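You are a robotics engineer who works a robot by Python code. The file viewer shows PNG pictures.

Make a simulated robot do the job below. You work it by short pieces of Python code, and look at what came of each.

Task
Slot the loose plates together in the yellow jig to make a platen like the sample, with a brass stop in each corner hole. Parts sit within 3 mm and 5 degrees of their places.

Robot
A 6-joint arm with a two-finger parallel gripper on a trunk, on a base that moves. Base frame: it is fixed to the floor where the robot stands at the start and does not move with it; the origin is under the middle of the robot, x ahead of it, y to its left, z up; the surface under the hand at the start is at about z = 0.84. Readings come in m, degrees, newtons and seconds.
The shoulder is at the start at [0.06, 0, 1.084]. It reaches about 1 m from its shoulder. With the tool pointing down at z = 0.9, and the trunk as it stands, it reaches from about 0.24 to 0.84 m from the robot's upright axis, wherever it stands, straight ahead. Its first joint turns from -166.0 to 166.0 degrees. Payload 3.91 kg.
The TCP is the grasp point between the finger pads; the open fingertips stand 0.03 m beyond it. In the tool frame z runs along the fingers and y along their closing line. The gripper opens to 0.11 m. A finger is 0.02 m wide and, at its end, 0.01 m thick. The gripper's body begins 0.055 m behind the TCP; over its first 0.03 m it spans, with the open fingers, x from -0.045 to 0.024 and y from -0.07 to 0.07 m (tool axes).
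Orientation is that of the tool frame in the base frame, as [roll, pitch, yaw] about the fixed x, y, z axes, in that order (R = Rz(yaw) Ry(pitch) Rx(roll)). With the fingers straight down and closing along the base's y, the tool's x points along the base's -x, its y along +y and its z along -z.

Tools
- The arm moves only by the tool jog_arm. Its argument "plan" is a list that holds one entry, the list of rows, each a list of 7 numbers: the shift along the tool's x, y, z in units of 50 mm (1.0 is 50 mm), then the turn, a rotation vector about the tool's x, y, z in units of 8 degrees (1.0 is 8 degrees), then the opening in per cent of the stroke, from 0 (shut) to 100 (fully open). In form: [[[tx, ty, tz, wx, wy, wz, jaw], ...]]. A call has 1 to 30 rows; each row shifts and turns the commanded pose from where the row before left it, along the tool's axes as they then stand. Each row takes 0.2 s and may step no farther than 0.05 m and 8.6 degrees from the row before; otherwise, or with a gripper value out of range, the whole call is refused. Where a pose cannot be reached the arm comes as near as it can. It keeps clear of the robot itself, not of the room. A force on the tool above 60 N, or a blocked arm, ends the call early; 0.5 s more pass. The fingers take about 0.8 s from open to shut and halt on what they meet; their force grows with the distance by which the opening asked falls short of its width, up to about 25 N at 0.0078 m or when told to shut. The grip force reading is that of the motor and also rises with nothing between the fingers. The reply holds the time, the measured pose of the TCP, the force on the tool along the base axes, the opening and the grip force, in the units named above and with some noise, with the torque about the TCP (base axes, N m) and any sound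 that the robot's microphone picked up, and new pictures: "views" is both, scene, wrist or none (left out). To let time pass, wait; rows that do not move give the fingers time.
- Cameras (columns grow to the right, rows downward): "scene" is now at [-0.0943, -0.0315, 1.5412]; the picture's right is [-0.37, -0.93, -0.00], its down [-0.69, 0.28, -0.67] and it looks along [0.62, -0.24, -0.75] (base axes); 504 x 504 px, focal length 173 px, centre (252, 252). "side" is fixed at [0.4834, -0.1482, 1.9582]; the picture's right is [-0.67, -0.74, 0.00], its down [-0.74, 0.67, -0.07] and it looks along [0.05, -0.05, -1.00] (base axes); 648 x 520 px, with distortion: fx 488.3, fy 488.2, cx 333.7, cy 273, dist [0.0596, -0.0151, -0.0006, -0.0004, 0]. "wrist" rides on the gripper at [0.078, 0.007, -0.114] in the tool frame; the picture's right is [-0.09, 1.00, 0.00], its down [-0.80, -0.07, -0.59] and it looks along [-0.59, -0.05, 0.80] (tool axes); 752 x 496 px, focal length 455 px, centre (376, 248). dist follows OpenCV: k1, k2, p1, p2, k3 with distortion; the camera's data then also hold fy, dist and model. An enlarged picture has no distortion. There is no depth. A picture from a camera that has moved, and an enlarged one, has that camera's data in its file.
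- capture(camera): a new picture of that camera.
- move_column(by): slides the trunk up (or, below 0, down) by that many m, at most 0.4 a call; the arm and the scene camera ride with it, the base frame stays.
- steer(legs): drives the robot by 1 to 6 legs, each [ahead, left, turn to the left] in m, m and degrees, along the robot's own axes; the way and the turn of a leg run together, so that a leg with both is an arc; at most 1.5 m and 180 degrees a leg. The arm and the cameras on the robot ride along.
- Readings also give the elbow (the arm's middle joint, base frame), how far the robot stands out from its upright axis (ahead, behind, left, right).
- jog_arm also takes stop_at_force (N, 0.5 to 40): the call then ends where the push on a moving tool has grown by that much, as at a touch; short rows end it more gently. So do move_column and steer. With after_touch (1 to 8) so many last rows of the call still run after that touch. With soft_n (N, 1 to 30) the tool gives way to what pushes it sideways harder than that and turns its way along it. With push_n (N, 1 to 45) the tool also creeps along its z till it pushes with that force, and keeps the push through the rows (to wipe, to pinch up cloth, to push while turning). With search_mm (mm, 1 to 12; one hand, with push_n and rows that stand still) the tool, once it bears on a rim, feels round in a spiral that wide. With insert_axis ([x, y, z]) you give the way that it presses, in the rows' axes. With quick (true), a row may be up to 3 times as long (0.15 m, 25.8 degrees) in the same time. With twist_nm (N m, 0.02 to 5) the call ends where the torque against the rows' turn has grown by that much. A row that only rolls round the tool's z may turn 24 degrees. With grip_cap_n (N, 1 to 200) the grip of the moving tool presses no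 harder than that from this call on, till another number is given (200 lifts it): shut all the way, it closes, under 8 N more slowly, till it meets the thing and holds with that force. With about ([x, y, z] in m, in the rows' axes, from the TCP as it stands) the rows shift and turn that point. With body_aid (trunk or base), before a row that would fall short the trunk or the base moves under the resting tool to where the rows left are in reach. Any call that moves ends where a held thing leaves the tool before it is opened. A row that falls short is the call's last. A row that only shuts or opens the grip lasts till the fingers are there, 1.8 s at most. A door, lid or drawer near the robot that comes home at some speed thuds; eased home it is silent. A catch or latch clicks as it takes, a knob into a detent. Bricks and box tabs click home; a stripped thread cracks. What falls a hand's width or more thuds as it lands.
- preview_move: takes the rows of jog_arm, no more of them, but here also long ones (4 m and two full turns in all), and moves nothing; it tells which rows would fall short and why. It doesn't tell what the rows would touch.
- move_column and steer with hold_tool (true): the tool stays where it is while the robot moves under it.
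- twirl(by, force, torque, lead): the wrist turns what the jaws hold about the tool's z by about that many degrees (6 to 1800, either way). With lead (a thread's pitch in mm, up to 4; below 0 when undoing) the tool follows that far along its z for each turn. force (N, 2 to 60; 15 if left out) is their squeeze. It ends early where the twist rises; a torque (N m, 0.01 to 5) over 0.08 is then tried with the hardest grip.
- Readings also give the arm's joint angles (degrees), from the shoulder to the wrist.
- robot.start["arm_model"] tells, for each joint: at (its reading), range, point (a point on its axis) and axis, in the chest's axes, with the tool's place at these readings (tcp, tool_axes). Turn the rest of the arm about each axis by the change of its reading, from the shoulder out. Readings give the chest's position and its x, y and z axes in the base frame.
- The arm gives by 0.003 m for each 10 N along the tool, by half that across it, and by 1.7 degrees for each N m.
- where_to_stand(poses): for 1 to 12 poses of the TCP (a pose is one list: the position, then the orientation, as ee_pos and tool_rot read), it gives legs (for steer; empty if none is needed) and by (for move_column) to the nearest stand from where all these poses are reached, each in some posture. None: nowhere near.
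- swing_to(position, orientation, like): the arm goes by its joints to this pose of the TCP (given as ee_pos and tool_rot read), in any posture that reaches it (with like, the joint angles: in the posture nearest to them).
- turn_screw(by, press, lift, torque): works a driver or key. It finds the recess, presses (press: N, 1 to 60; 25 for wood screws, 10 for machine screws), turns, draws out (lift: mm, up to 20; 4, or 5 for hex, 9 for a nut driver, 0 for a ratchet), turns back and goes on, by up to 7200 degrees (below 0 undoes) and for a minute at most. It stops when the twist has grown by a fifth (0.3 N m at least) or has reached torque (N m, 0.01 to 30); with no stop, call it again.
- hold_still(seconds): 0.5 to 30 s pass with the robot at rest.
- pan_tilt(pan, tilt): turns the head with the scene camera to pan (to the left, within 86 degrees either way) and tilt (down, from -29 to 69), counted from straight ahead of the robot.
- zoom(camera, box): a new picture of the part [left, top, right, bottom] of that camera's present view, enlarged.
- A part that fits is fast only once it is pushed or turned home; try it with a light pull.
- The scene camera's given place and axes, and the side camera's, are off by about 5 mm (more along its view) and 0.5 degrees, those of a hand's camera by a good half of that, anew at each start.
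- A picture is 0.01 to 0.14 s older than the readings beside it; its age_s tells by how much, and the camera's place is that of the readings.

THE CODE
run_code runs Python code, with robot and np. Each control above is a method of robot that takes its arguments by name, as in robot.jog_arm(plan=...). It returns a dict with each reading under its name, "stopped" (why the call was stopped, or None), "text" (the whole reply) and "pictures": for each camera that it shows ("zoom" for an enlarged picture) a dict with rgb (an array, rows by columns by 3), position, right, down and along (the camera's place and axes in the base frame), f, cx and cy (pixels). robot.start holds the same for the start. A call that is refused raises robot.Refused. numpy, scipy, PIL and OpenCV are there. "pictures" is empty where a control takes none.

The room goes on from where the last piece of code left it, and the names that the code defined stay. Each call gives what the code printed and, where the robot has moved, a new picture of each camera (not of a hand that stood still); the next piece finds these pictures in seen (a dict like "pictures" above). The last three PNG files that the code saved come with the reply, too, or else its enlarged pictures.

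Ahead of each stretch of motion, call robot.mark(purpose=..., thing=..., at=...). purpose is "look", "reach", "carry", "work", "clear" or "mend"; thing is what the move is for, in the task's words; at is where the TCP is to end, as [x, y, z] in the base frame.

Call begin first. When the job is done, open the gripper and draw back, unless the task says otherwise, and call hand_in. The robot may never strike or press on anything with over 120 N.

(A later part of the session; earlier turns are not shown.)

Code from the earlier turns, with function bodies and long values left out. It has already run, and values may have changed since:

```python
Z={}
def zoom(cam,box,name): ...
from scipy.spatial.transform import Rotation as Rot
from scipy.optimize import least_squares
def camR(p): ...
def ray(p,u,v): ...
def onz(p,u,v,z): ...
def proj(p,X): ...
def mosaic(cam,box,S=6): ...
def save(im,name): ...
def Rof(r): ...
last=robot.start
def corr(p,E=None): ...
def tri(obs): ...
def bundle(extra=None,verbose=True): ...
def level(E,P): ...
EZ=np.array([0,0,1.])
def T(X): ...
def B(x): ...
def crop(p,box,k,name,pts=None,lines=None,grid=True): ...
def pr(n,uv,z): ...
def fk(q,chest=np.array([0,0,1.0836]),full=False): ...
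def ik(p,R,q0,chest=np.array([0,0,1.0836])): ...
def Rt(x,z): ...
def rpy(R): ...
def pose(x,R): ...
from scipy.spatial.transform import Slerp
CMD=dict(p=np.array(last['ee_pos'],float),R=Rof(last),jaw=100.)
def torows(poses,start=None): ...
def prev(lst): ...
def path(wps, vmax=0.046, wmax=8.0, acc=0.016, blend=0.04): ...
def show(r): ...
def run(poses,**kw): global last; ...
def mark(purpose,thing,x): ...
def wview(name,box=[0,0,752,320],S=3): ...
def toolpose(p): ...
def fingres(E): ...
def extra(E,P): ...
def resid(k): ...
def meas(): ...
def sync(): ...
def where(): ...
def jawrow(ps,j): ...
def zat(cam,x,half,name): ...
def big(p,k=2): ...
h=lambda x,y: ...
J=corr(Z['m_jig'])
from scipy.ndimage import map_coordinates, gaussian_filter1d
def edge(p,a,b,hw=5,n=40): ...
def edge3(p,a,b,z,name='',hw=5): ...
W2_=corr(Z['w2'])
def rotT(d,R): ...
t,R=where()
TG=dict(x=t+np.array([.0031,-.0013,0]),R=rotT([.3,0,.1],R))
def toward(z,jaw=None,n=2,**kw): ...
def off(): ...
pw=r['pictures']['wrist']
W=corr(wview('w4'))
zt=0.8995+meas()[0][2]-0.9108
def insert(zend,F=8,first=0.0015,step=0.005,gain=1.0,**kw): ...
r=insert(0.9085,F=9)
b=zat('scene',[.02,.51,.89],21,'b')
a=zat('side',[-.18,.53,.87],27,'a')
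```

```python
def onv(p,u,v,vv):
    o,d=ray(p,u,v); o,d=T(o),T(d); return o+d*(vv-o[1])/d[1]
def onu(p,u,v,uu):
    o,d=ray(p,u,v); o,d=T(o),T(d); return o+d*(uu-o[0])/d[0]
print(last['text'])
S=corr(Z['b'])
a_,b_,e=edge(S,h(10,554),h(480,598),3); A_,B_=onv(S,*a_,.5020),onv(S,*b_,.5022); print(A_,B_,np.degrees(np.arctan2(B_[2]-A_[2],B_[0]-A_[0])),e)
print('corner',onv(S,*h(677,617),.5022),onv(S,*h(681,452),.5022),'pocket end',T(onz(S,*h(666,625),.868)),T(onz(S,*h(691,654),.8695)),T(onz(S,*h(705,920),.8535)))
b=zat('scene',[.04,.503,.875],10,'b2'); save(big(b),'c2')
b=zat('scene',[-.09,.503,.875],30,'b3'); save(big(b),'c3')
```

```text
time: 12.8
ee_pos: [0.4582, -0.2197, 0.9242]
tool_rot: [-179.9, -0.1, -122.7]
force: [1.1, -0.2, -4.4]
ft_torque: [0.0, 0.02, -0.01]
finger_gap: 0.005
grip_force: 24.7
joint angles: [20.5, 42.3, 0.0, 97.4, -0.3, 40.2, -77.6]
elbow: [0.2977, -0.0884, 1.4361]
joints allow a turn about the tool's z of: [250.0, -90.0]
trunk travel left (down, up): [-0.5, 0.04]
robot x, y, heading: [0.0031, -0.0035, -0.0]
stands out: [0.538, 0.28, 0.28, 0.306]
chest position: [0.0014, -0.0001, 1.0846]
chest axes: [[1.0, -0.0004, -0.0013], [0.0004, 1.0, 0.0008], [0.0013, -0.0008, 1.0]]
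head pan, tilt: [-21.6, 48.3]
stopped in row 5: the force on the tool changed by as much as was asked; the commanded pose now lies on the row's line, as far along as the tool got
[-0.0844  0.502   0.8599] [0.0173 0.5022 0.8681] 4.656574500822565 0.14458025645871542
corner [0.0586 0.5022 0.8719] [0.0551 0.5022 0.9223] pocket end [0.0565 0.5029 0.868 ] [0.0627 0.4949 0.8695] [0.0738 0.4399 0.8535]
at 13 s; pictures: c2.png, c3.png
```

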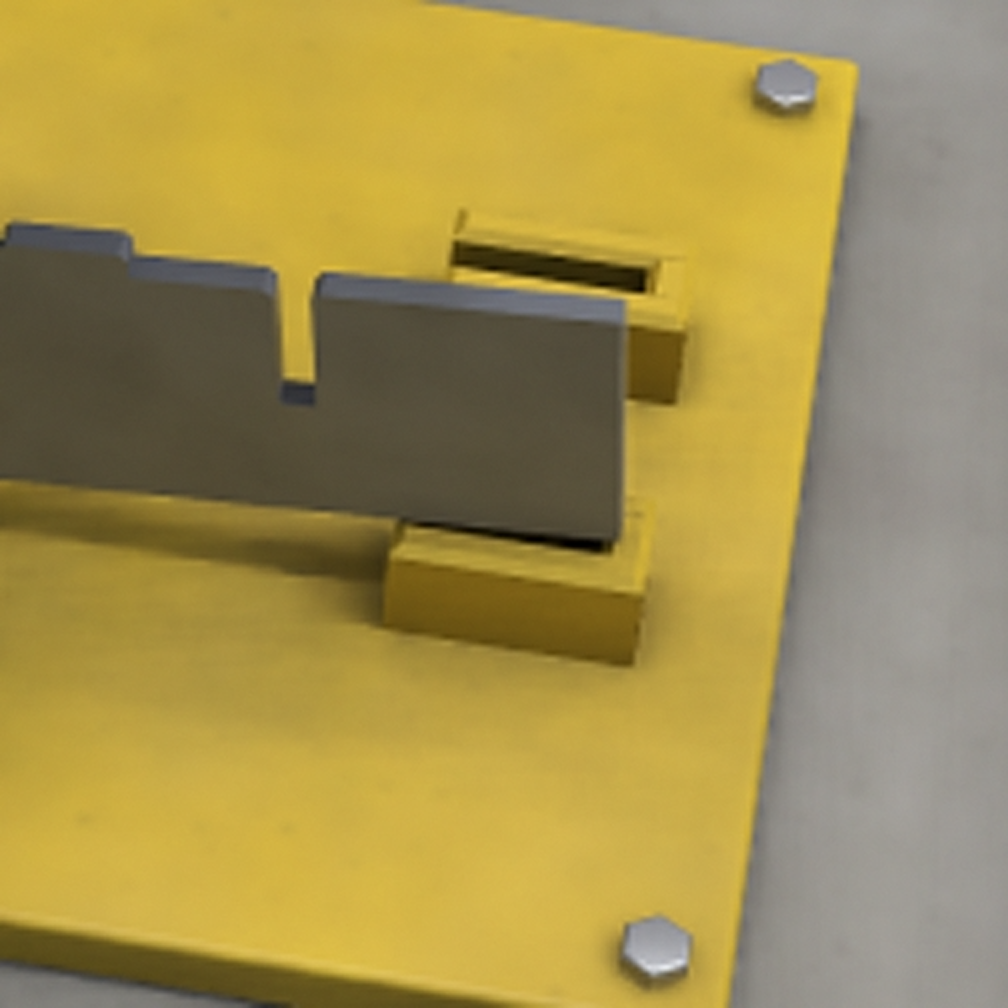

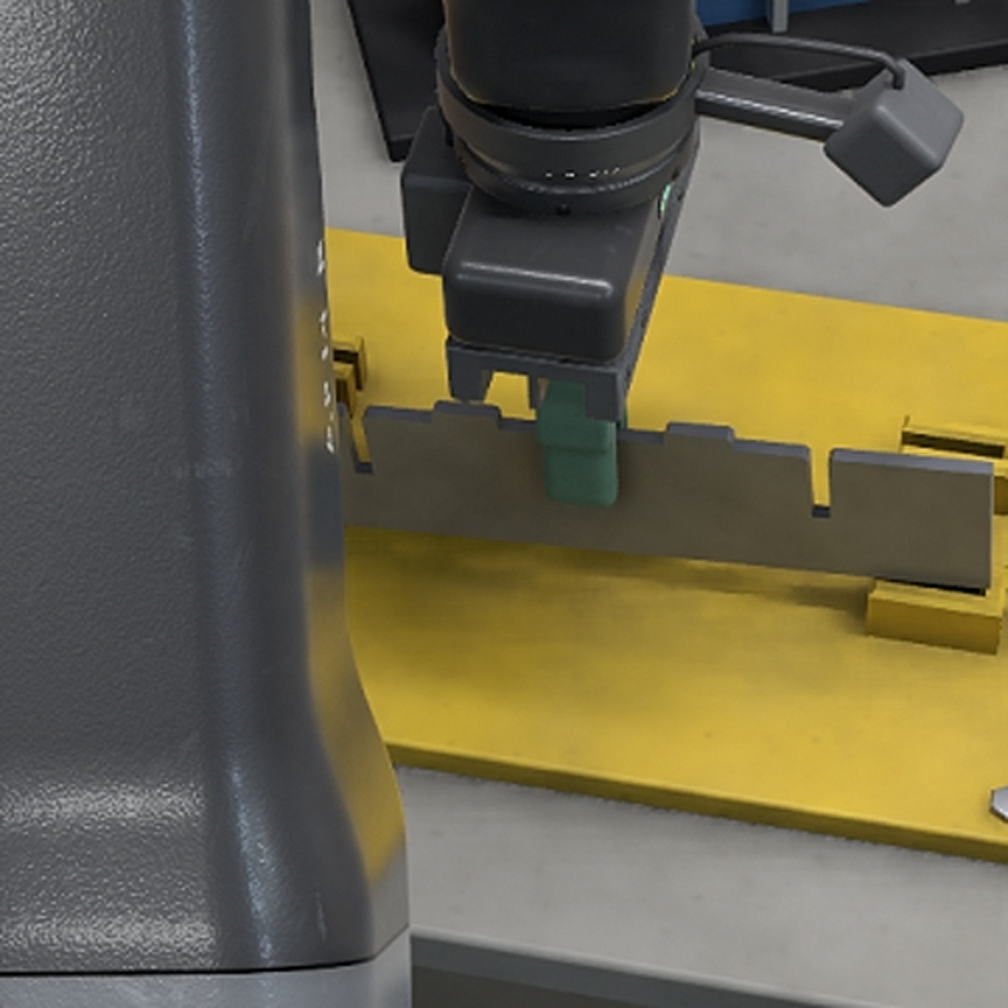

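```python
def about(c,d,shift,base=None):
    p,R=(CMD['p'],CMD['R']) if base is None else base[:2]
    Q=Rot.from_rotvec(np.radians(B(np.array(d,float)))).as_matrix(); c=B(np.array(c,float))
    return (c+Q@(p-c)+B(np.array(shift,float)),Q@R,CMD['jaw'])
mark('mend','grey plate',[-0.0614,0.5037,0.9108])
c=[.0584,.504,.8716]
ps=[about(c,[0,2.9*k,0],[-.0031*k,0,0]) for k in (1/3,2/3,1)]
run(ps,stop_at_force=8); where()
b=zat('scene',[.04,.503,.875],10,'b2'); save(big(b),'c2')
a=zat('side',[-.18,.53,.87],27,'a'); save(a,'c1')
```

```text
t 13.9 stop None | pos [-0.0623  0.5033  0.9295] cmd [-0.0639  0.5035  0.9306] rot err [ 0.06 -0.08  0.18] F [ 0.   2.7 -4.9] M [-0.01  0.02 -0.08] gap 0.005 grip 25.2
    {"joints allow a turn about the tool's z of": [250.0, -90.0]}
at [-0.0635  0.5031  0.9292] d [ 0.34 -0.43 -1.4 ] [-0.02  0.03  0.14]
at 14 s; pictures: scene, wrist, side, c2.png, c1.png
```

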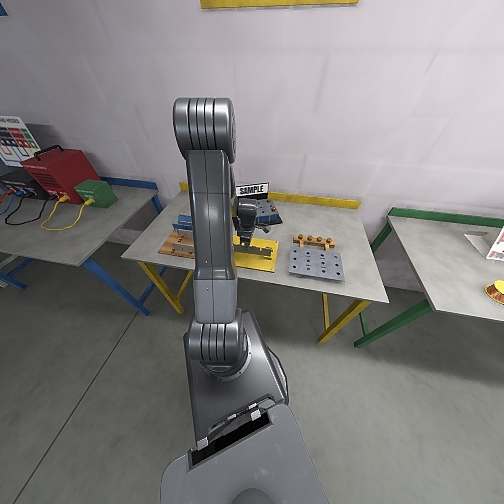

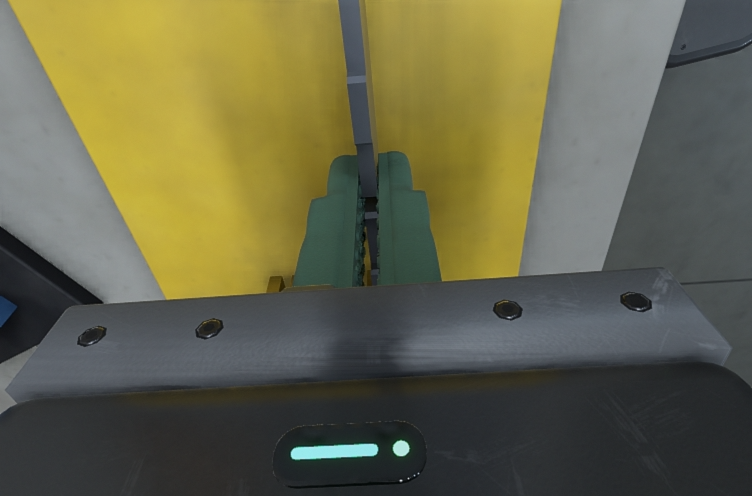

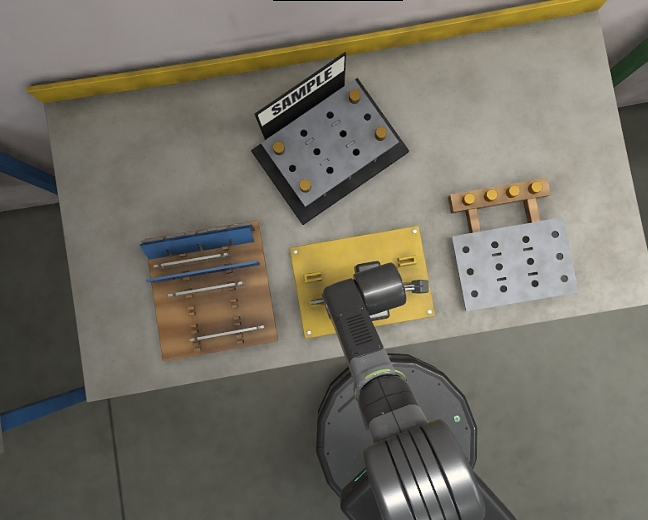

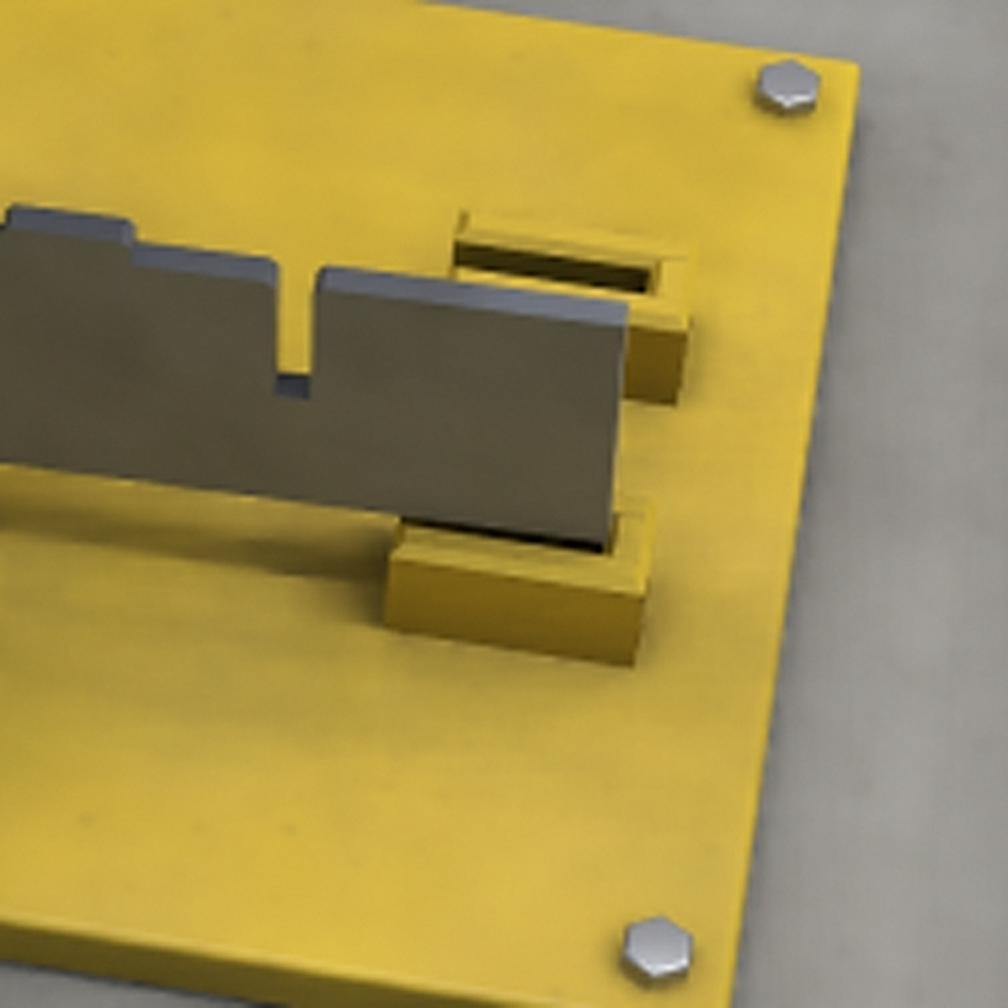

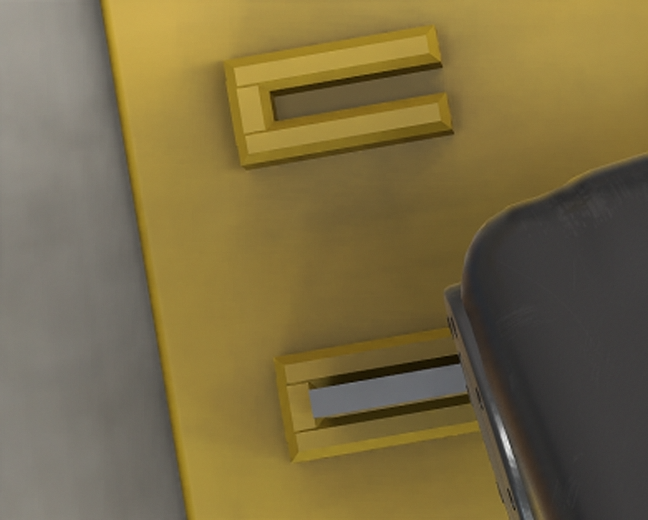

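```python
c=[-.1842,.504,.8632]
ps=[about(c,[0,0,0],[-.0007,.0006,0])]+[about(c,[0,1.75*k,0],[-.0008,.0006,0]) for k in (.25,.6,1)]
ps+=[(ps[-1][0]+B(np.array([.0003,0,-d])),ps[-1][1],0) for d in (.005,.010,.0135,.0165)]
r=run(ps,stop_at_force=10); where()
b=zat('scene',[.02,.51,.89],21,'b'); save(big(b),'c2')
```

```text
t 15.8 stop stopped in row 7: the force on the tool changed by as much as was asked; the commanded pose now lies on the row's line, as far along as the tool got | pos [-0.0631  0.5039  0.9214] cmd [-0.0631  0.5039  0.9214] rot err [0. 0. 0.] F [-5.4 -1.4 -1.9] M [-0.06 -0.02 -0.07] gap 0.005 grip 25.4
    {"joints allow a turn about the tool's z of": [250.0, -80.0], 'stopped in row 7': "the force on the tool changed by as much as was asked; the commanded pose now lies on the row's line, as far along as the tool got"}
time: 15.8
ee_pos: [0.4581, -0.2193, 0.9214]
tool_rot: [-179.9, 4.4, -122.5]
force: [1.8, 5.3, -1.9]
ft_torque: [0.01, 0.06, -0.07]
finger_gap: 0.005
grip_force: 25.4
joint angles: [22.7, 42.4, 0.0, 96.2, 6.7, 40.7, -85.1]
elbow: [0.2929, -0.0978, 1.4356]
joints allow a turn about the tool's z of: [
at [-0.0633  0.5036  0.9209] d [-0.22 -0.37 -0.54] [-0.27  0.05 -0.11]
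at 16 s; pictures: scene, wrist, side, c2.png
```

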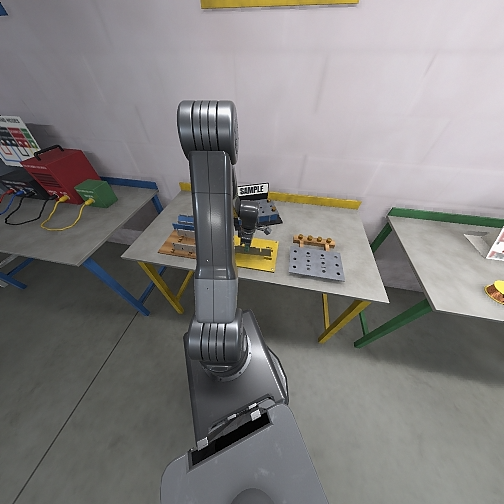

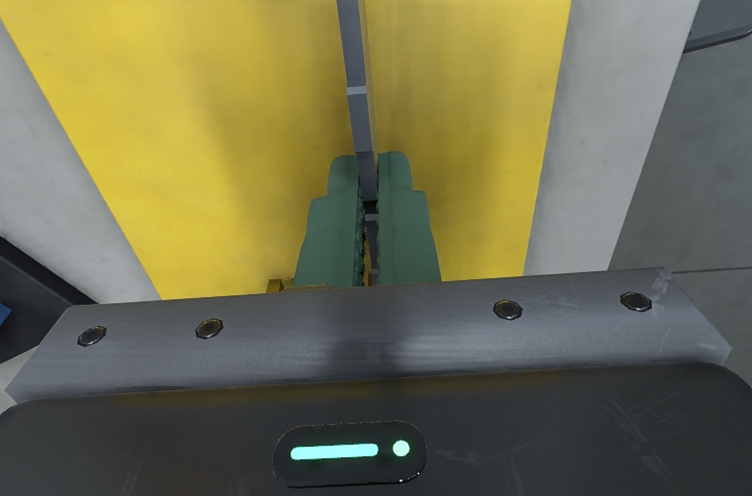

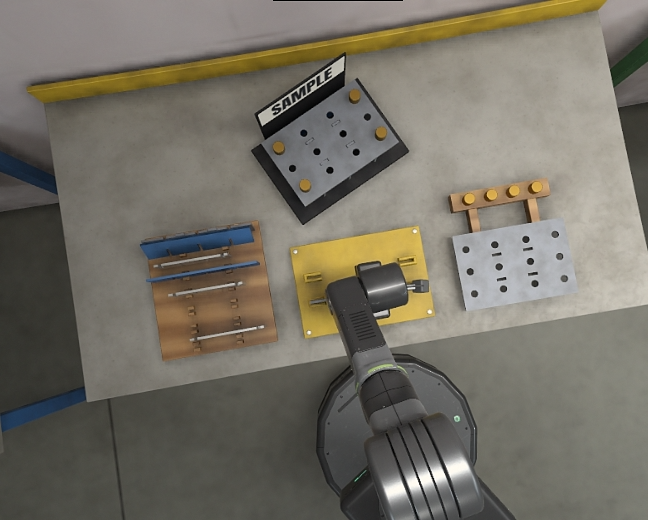

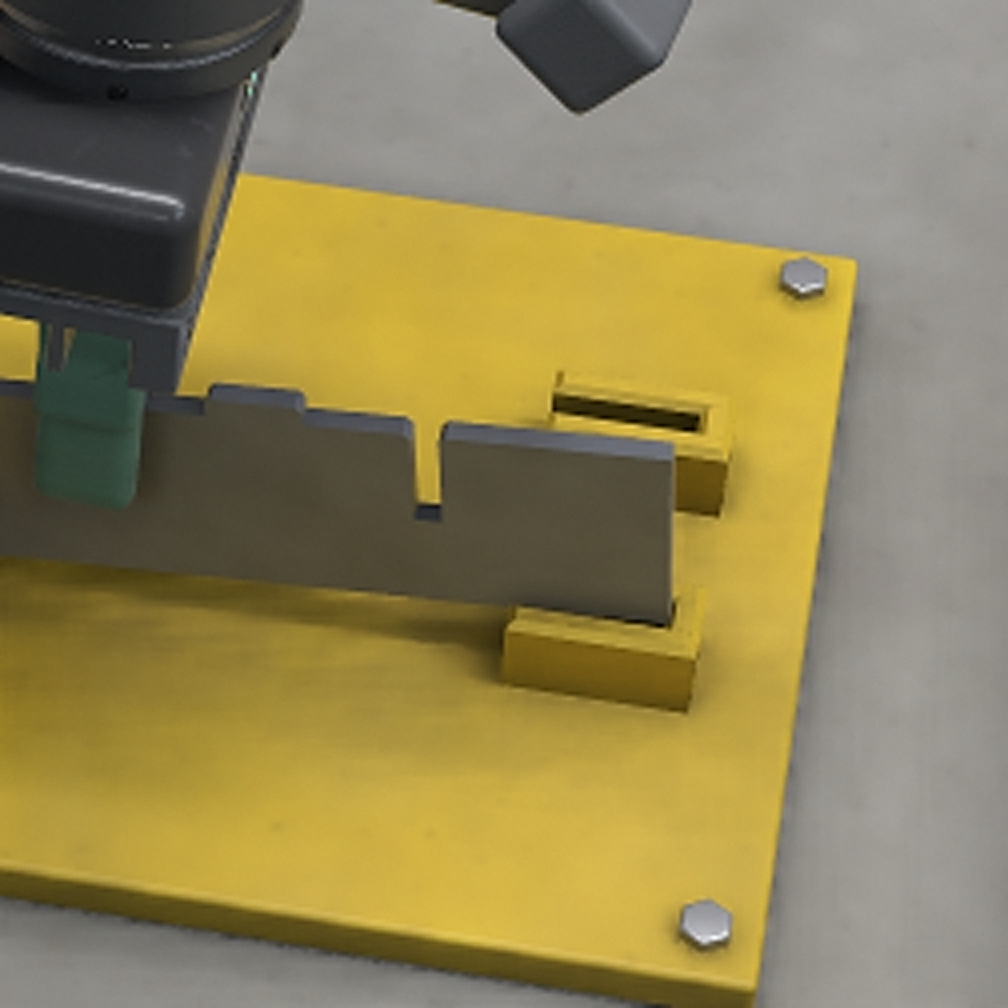

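```python
S=corr(Z['b'])
a_,b_,e=edge(S,h(10,558),h(480,603),3); A_,B_=onv(S,*a_,.5020),onv(S,*b_,.5022); print(A_,B_,np.degrees(np.arctan2(B_[2]-A_[2],B_[0]-A_[0])),e)
b=zat('scene',[.045,.503,.87],6,'b2'); save(big(b),'c2')
b=zat('scene',[-.175,.503,.87],10,'b3'); save(big(b),'c3')
a=zat('side',[-.18,.53,.87],27,'a'); save(a,'c1')
J=corr(Z['m_jig'])
edge3(J,(187.5,520),(190,533),.868,'left end',2);edge3(J,(824,409),(826.7,422),.868,'right end',2)
edge3(J,(195,517.5),(268,505),.868,'left back',2);edge3(J,(195,533),(268,520.5),.868,'left front',2)
edge3(J,(745,421.5),(820,409),.868,'right back',2);edge3(J,(748,437),(822,424),.868,'right front',2);
```

```text
[-0.0847  0.502   0.8584] [0.0171 0.5022 0.8663] 4.409197548354944 0.1685691878601352
left end [-0.1849  0.5062] [-0.1849  0.5013] yaw 0.14 fit 0.00
right end [0.0561 0.5072] [0.0561 0.5023] yaw -0.06 fit 0.03
left back [-0.1819  0.5069] [-0.1543  0.507 ] yaw 0.12 fit 0.02
left front [-0.1828  0.501 ] [-0.1553  0.5011] yaw 0.13 fit 0.06
right back [0.026  0.5075] [0.0544 0.5075] yaw 0.11 fit 0.02
right front [0.0261 0.5016] [0.0542 0.5017] yaw 0.06 fit 0.02
at 16 s; pictures: c2.png, c3.png, c1.png
```

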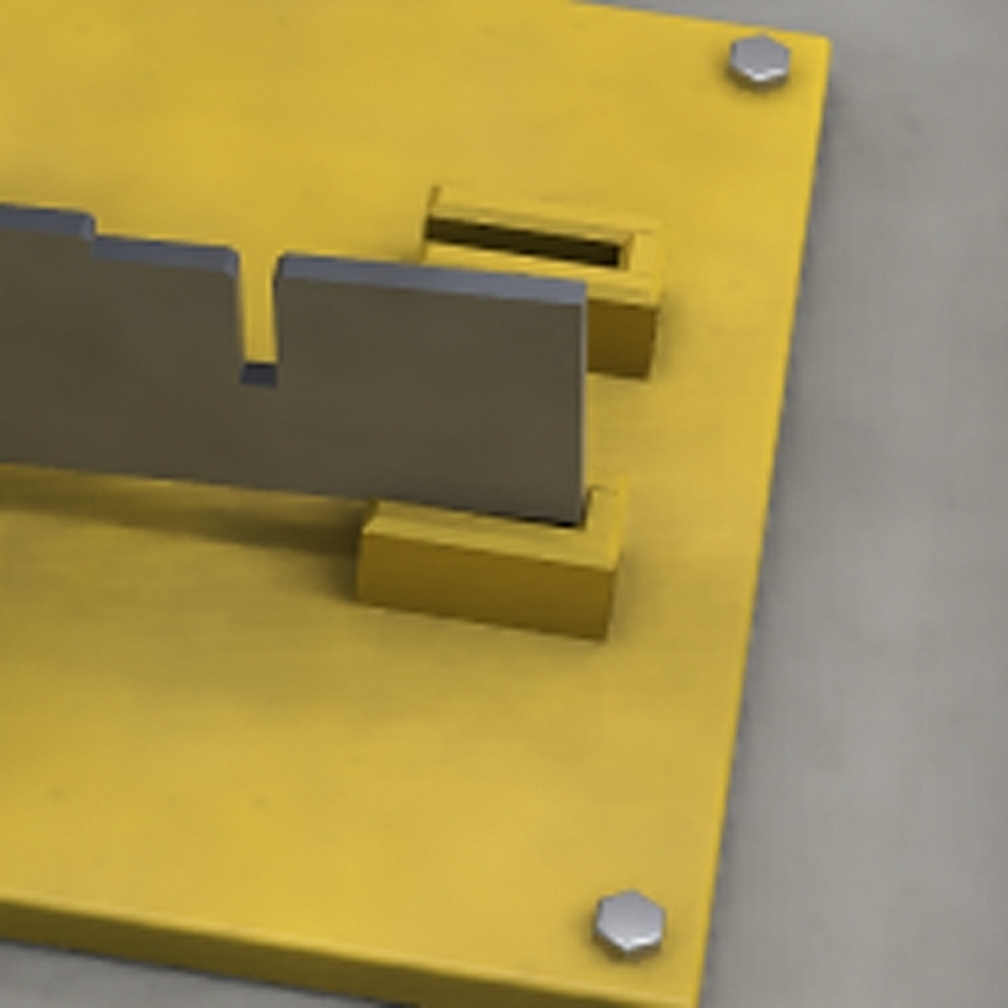

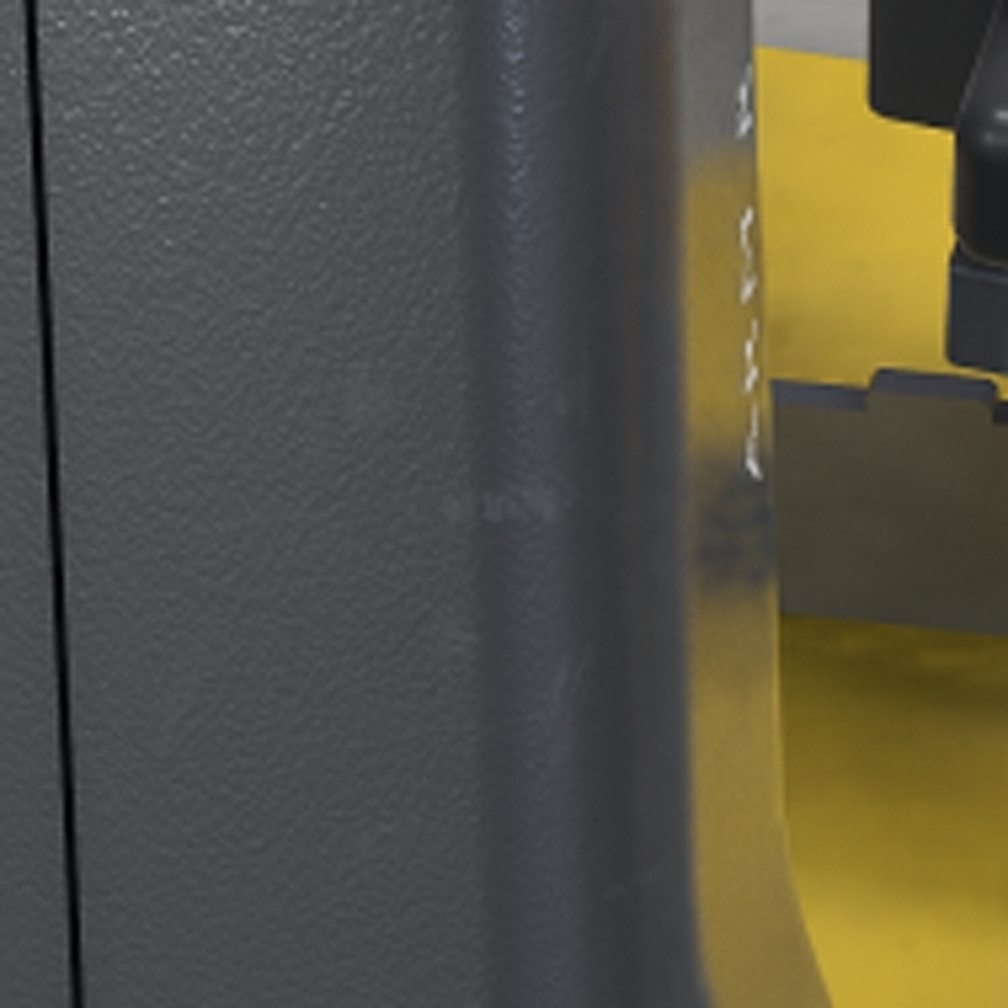

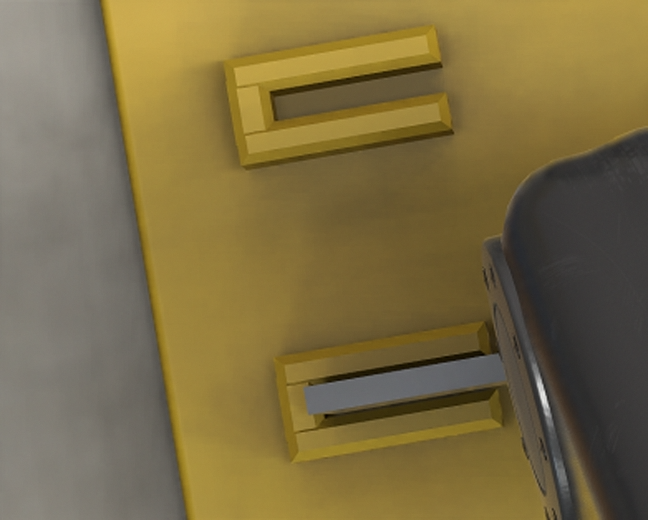

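```python
def rel(lst,jaw=None): return [(CMD['p']+B(np.array(d,float)/1000),CMD['R'],CMD['jaw'] if jaw is None else jaw) for d in lst]
r=run(rel([(-2.2,-.2,-.5),(-2.2,-.2,-2),(-2.2,-.2,-4),(-1.7,-.2,-7),(-.8,-.2,-10),(0,-.2,-13),(0,-.2,-15)]),stop_at_force=14); where()
b=zat('scene',[.02,.51,.89],21,'b'); save(big(b),'c2')
a=zat('side',[-.18,.53,.87],27,'a'); save(a,'c1')
```

```text
t 17.4 stop stopped in row 5: the force on the tool changed by as much as was asked; the commanded pose now lies on the row's line, as far along as the tool got | pos [-0.0649  0.5042  0.9222] cmd [-0.0649  0.5042  0.9222] rot err [0. 0. 0.] F [-0.3  0.1 -3.8] M [-0.06 -0.02 -0.04] gap 0.005 grip 25.1
    {"joints allow a turn about the tool's z of": [250.0, -80.0], 'stopped in row 5': "the force on the tool changed by as much as was asked; the commanded pose now lies on the row's line, as far along as the tool got"}
time: 17.4
ee_pos: [0.4593, -0.2179, 0.9222]
tool_rot: [-179.9, 4.4, -122.5]
force: [0.3, 0.2, -3.8]
ft_torque: [0.02, 0.06, -0.04]
finger_gap: 0.005
grip_force: 25.1
joint angles: [22.5, 42.5, 0.0, 96.4, 6.7, 40.5, -85.0]
elbow: [0.2928, -0.0994, 1.4343]
joints allow a turn about the tool's z of: [
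at [-0.0645  0.5042  0.9205] d [ 0.45 -0.01 -1.69] [-0.2  -0.05 -0.13]
at 17 s; pictures: scene, wrist, side, c2.png, c1.png
```

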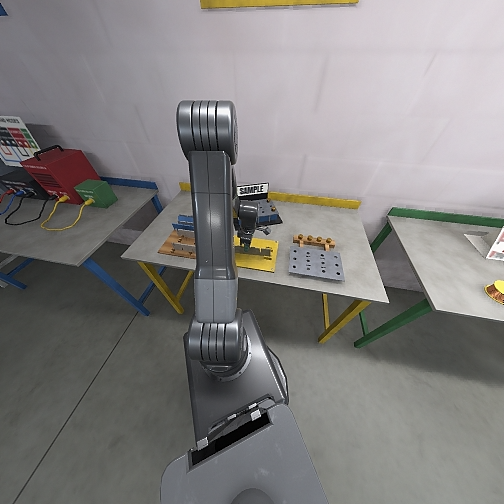

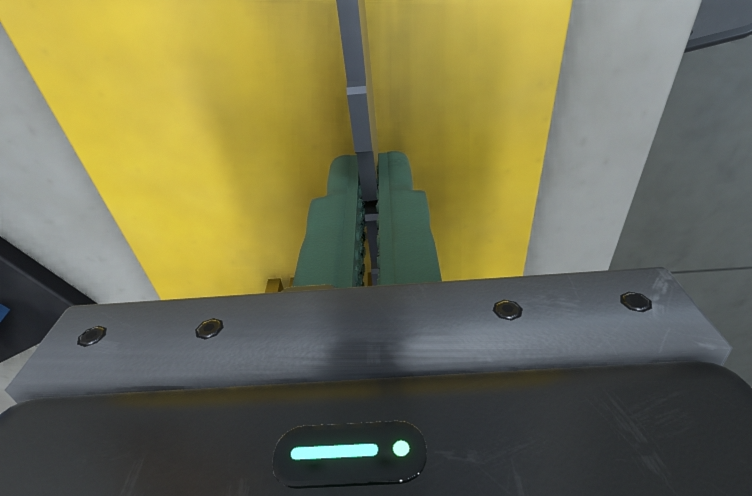

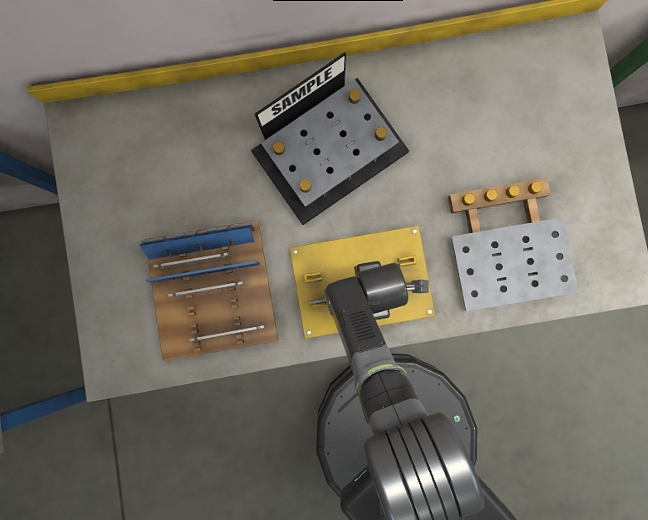

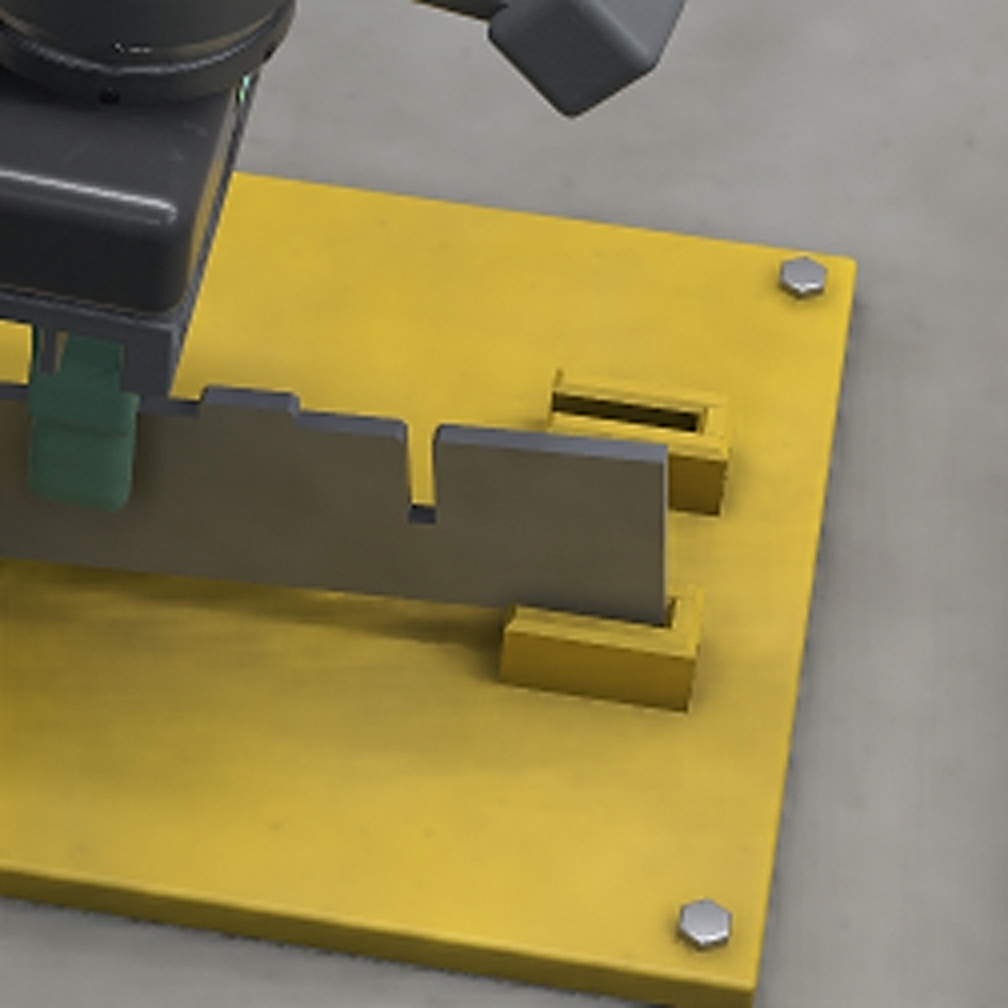

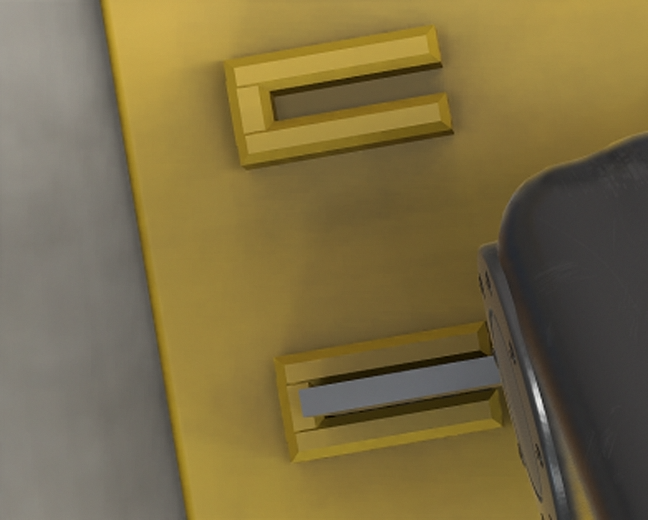

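```python
A=corr(Z['a'])
edge3(A,(305,387),(490,357),.901,'plate back',4);edge3(A,(308,416),(490,388),.901,'plate front',4);edge3(A,(299.5,391),(302,413),.8995,'plate end',4)
edge3(A,(280,356),(485,321.5),.868,'pocket outer back',4);edge3(A,(300,461),(498,429),.868,'pocket outer front',4)
W=corr(wview('w5')); save(W['rgb'][:,400:1800],'c1')
S=corr(Z['b'])
a_,b_,e=edge(S,h(10,560),h(480,605),3); A_,B_=onv(S,*a_,.5020),onv(S,*b_,.5022); print(A_,B_,np.degrees(np.arctan2(B_[2]-A_[2],B_[0]-A_[0])),e)
b=zat('scene',[.045,.503,.87],6,'b2')
acc=np.mean([zat('scene',[.045,.503,.87],6,'b2')['rgb'].astype(float) for i in range(4)],0).astype(np.uint8)
crop(dict(rgb=acc),(170,220,330,330),7,'c2');
```

```text
plate back [-0.1858  0.5065] [-0.1521  0.5067] yaw 0.29 fit 0.08
plate front [-0.1862  0.5009] [-0.153  0.501] yaw 0.21 fit 0.15
plate end [-0.1873  0.5062] [-0.1872  0.5022] yaw 0.62 fit 0.05
pocket outer back [-0.191   0.5138] [-0.1523  0.5139] yaw 0.16 fit 0.13
pocket outer front [-0.1905  0.494 ] [-0.1533  0.494 ] yaw 0.13 fit 0.11
cam in tool [ 0.0782  0.007  -0.1121]
[-0.0845  0.502   0.8577] [0.0173 0.5022 0.8655] 4.37672189195961 0.15641760080723532
at 17 s; pictures: c1.png, c2.png
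```

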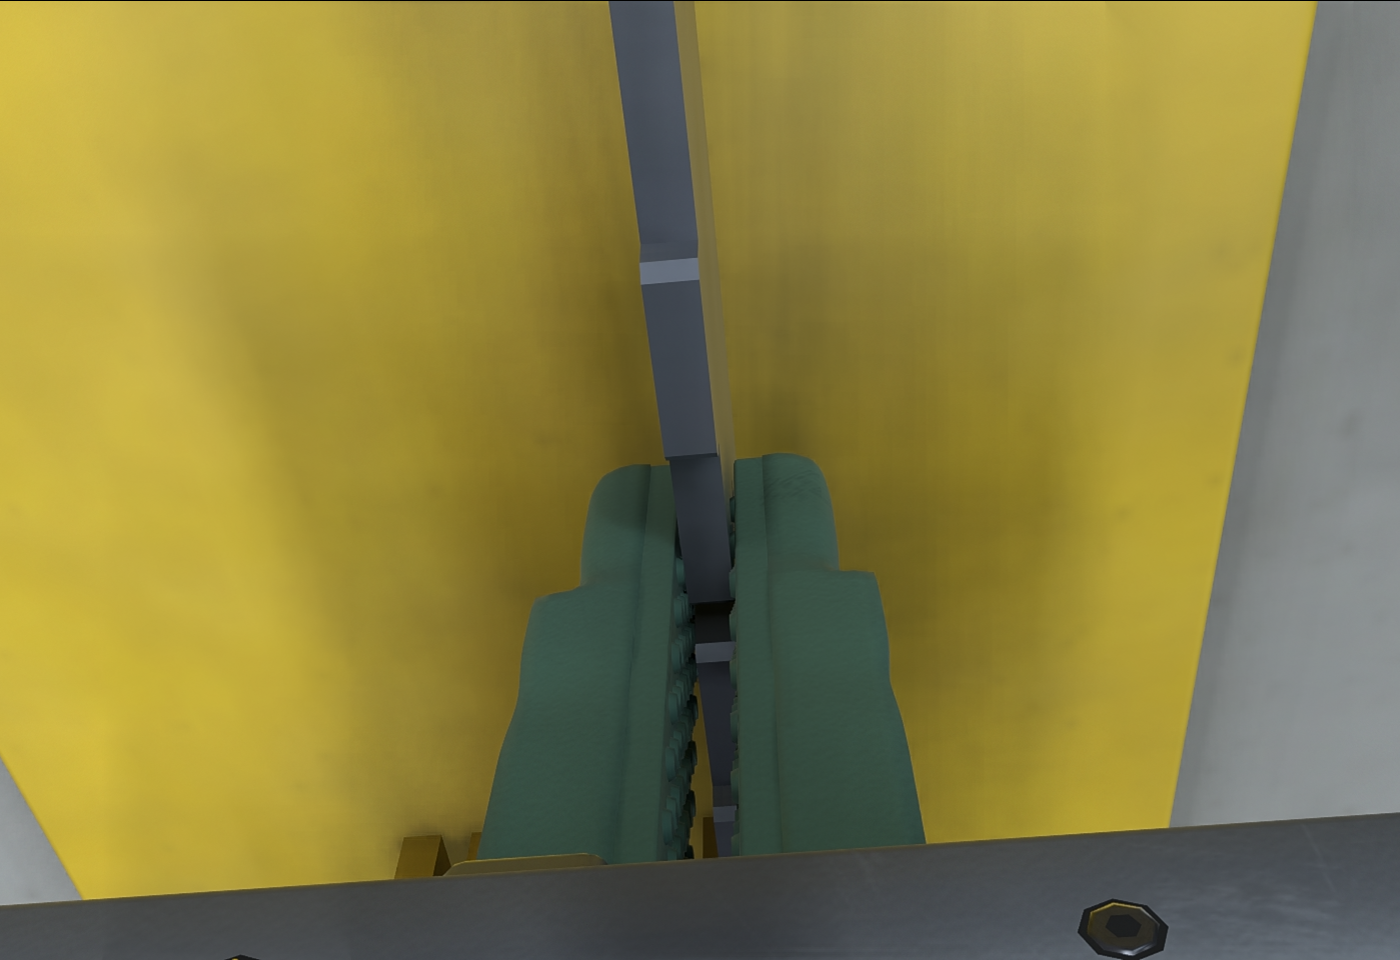

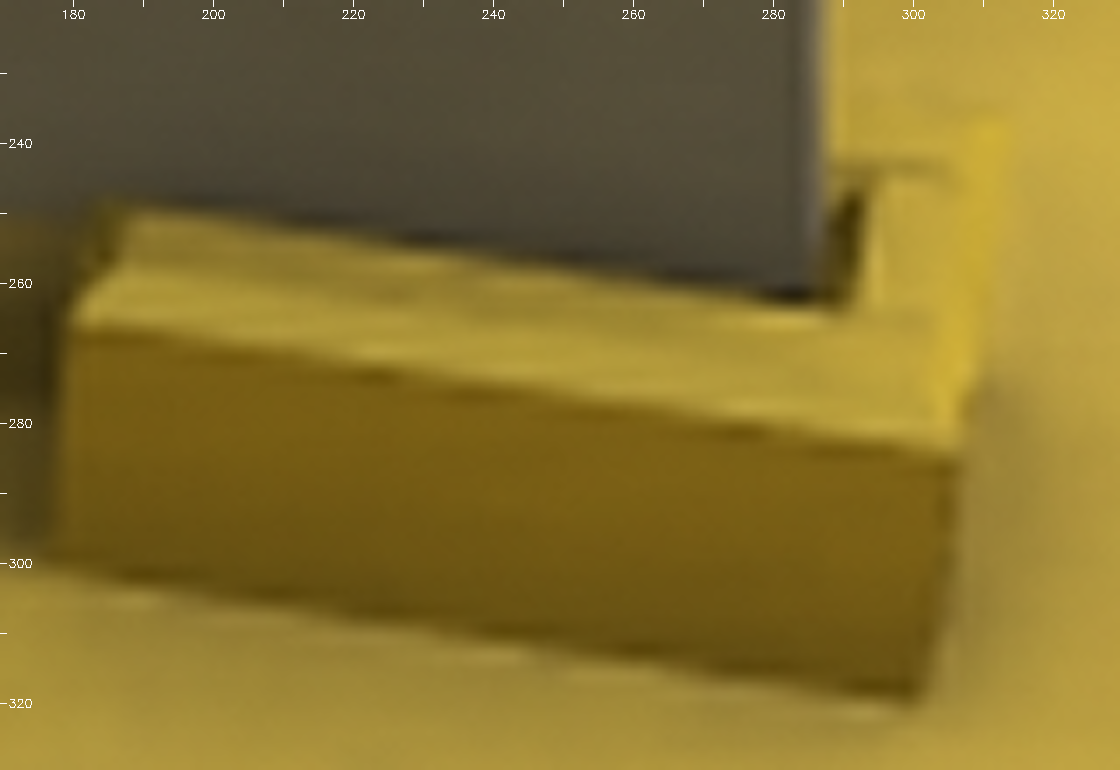

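```python
t,R=meas(); CMD.update(p=t,R=R)
c=[.0558,.504,.868]
ps=[about(c,[0,3.2*k,0],[-.0012*k,0,-.0008*k],None) for k in (.25,.5,.75,1)]
ps+=[ps[-1]]*2
r=run(ps,stop_at_force=12); where()
b=zat('scene',[.02,.51,.89],21,'b'); save(big(b),'c2')
a=zat('side',[-.18,.53,.87],27,'a'); save(a,'c1')
```

```text
t 18.7 stop None | pos [-0.0619  0.5039  0.9247] cmd [-0.0626  0.5042  0.9263] rot err [ 0.2  -0.05  0.02] F [ 2.4  0.3 -5.3] M [-0.06 -0.19 -0.04] gap 0.005 grip 24.8
    {'mean force': [-1.46, -1.8, -5.02], "joints allow a turn about the tool's z of": [260.0, -80.0]}
at [-0.0628  0.5034  0.9255] d [-0.22 -0.75 -0.85] [ 0.13  0.06 -0.02]
at 19 s; pictures: scene, wrist, side, c2.png, c1.png
```

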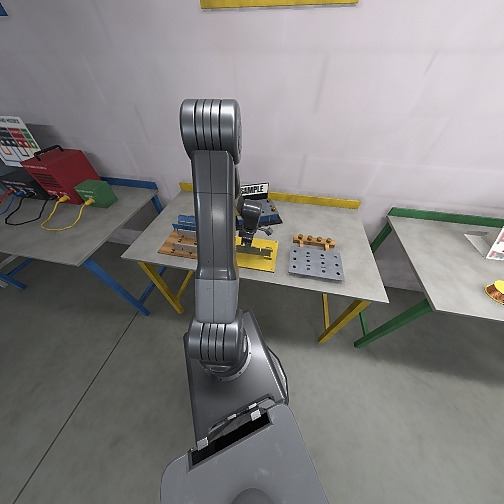

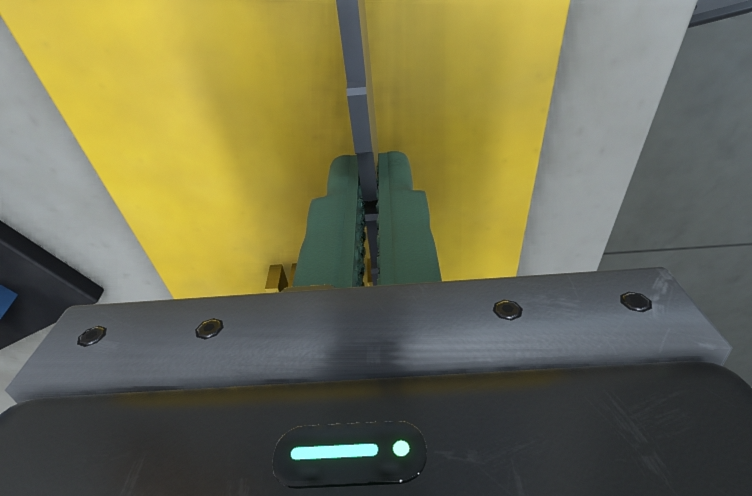

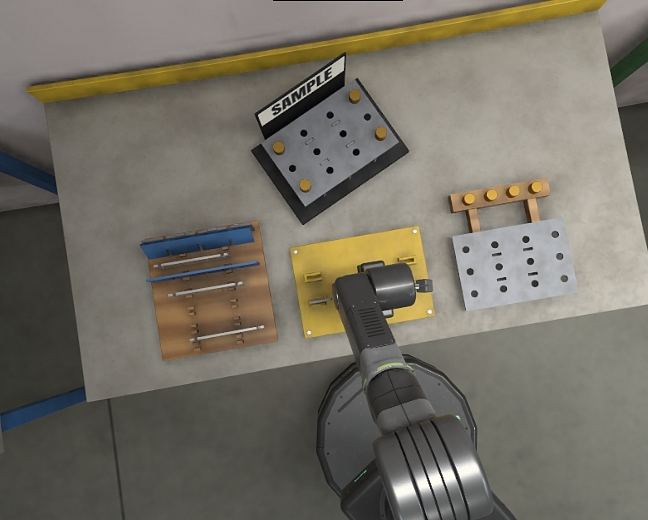

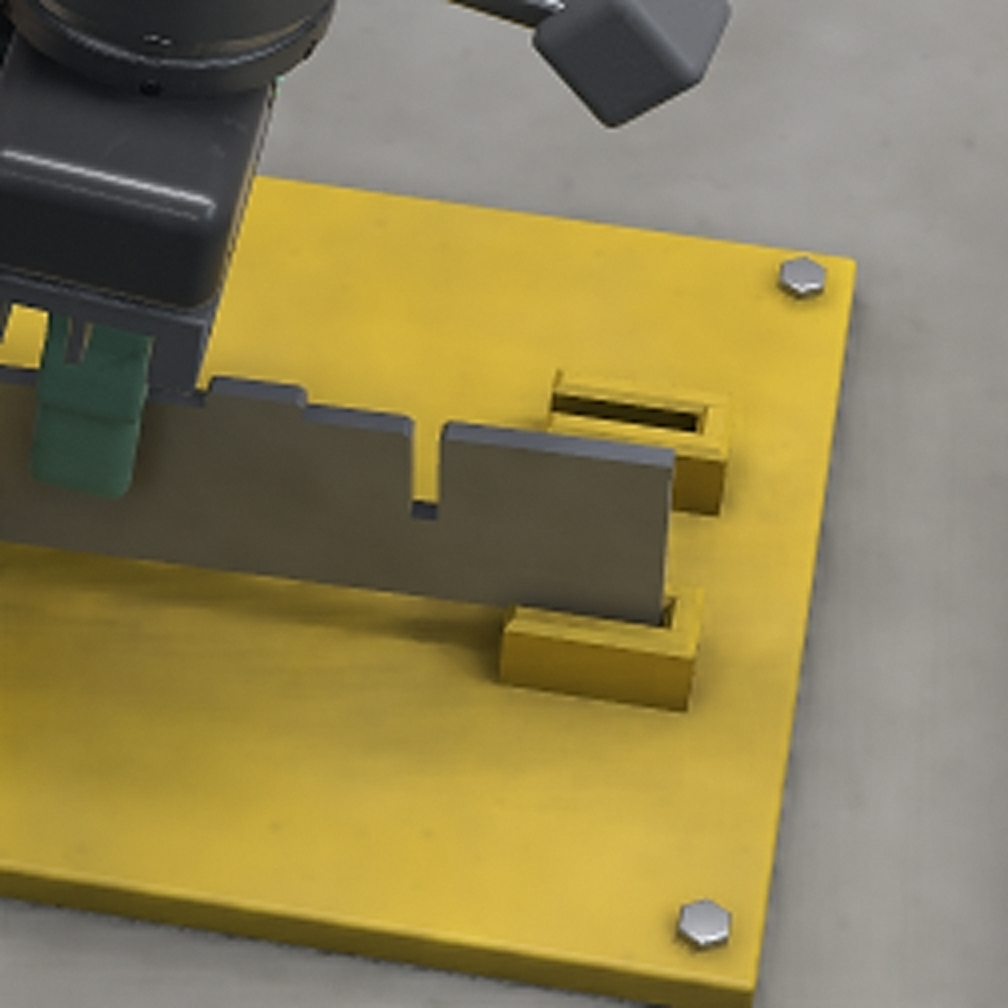

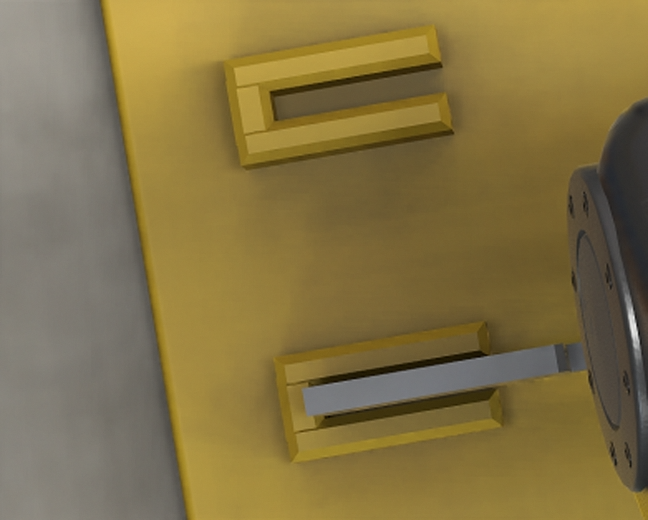

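```python
c=[-.1847,.504,.864]
ps=[about(c,[0,1.6*k,0],[0,0,0]) for k in (.5,1)]
ps+=[(ps[-1][0]+B(np.array([du,0,-d])),ps[-1][1],0) for du,d in ((.0003,.005),(.0005,.010),(.0005,.013),(.0005,.015))]
r=run(ps,stop_at_force=12); where()
b=zat('scene',[.02,.51,.89],21,'b'); save(big(b),'c2')
```

```text
t 20.1 stop None | pos [-0.0614  0.5029  0.9117] cmd [-0.0604  0.5042  0.9079] rot err [0.19 0.25 0.02] F [ 1.8 -0.6  6.8] M [-0.08 -0.18 -0.11] gap 0.005 grip 25.0
    {"joints allow a turn about the tool's z of": [260.0, -70.0]}
at [-0.0605  0.5032  0.9123] d [-0.1  -0.97  4.37] [ 0.09  0.17 -0.03]
at 20 s; pictures: scene, wrist, side, c2.png
```

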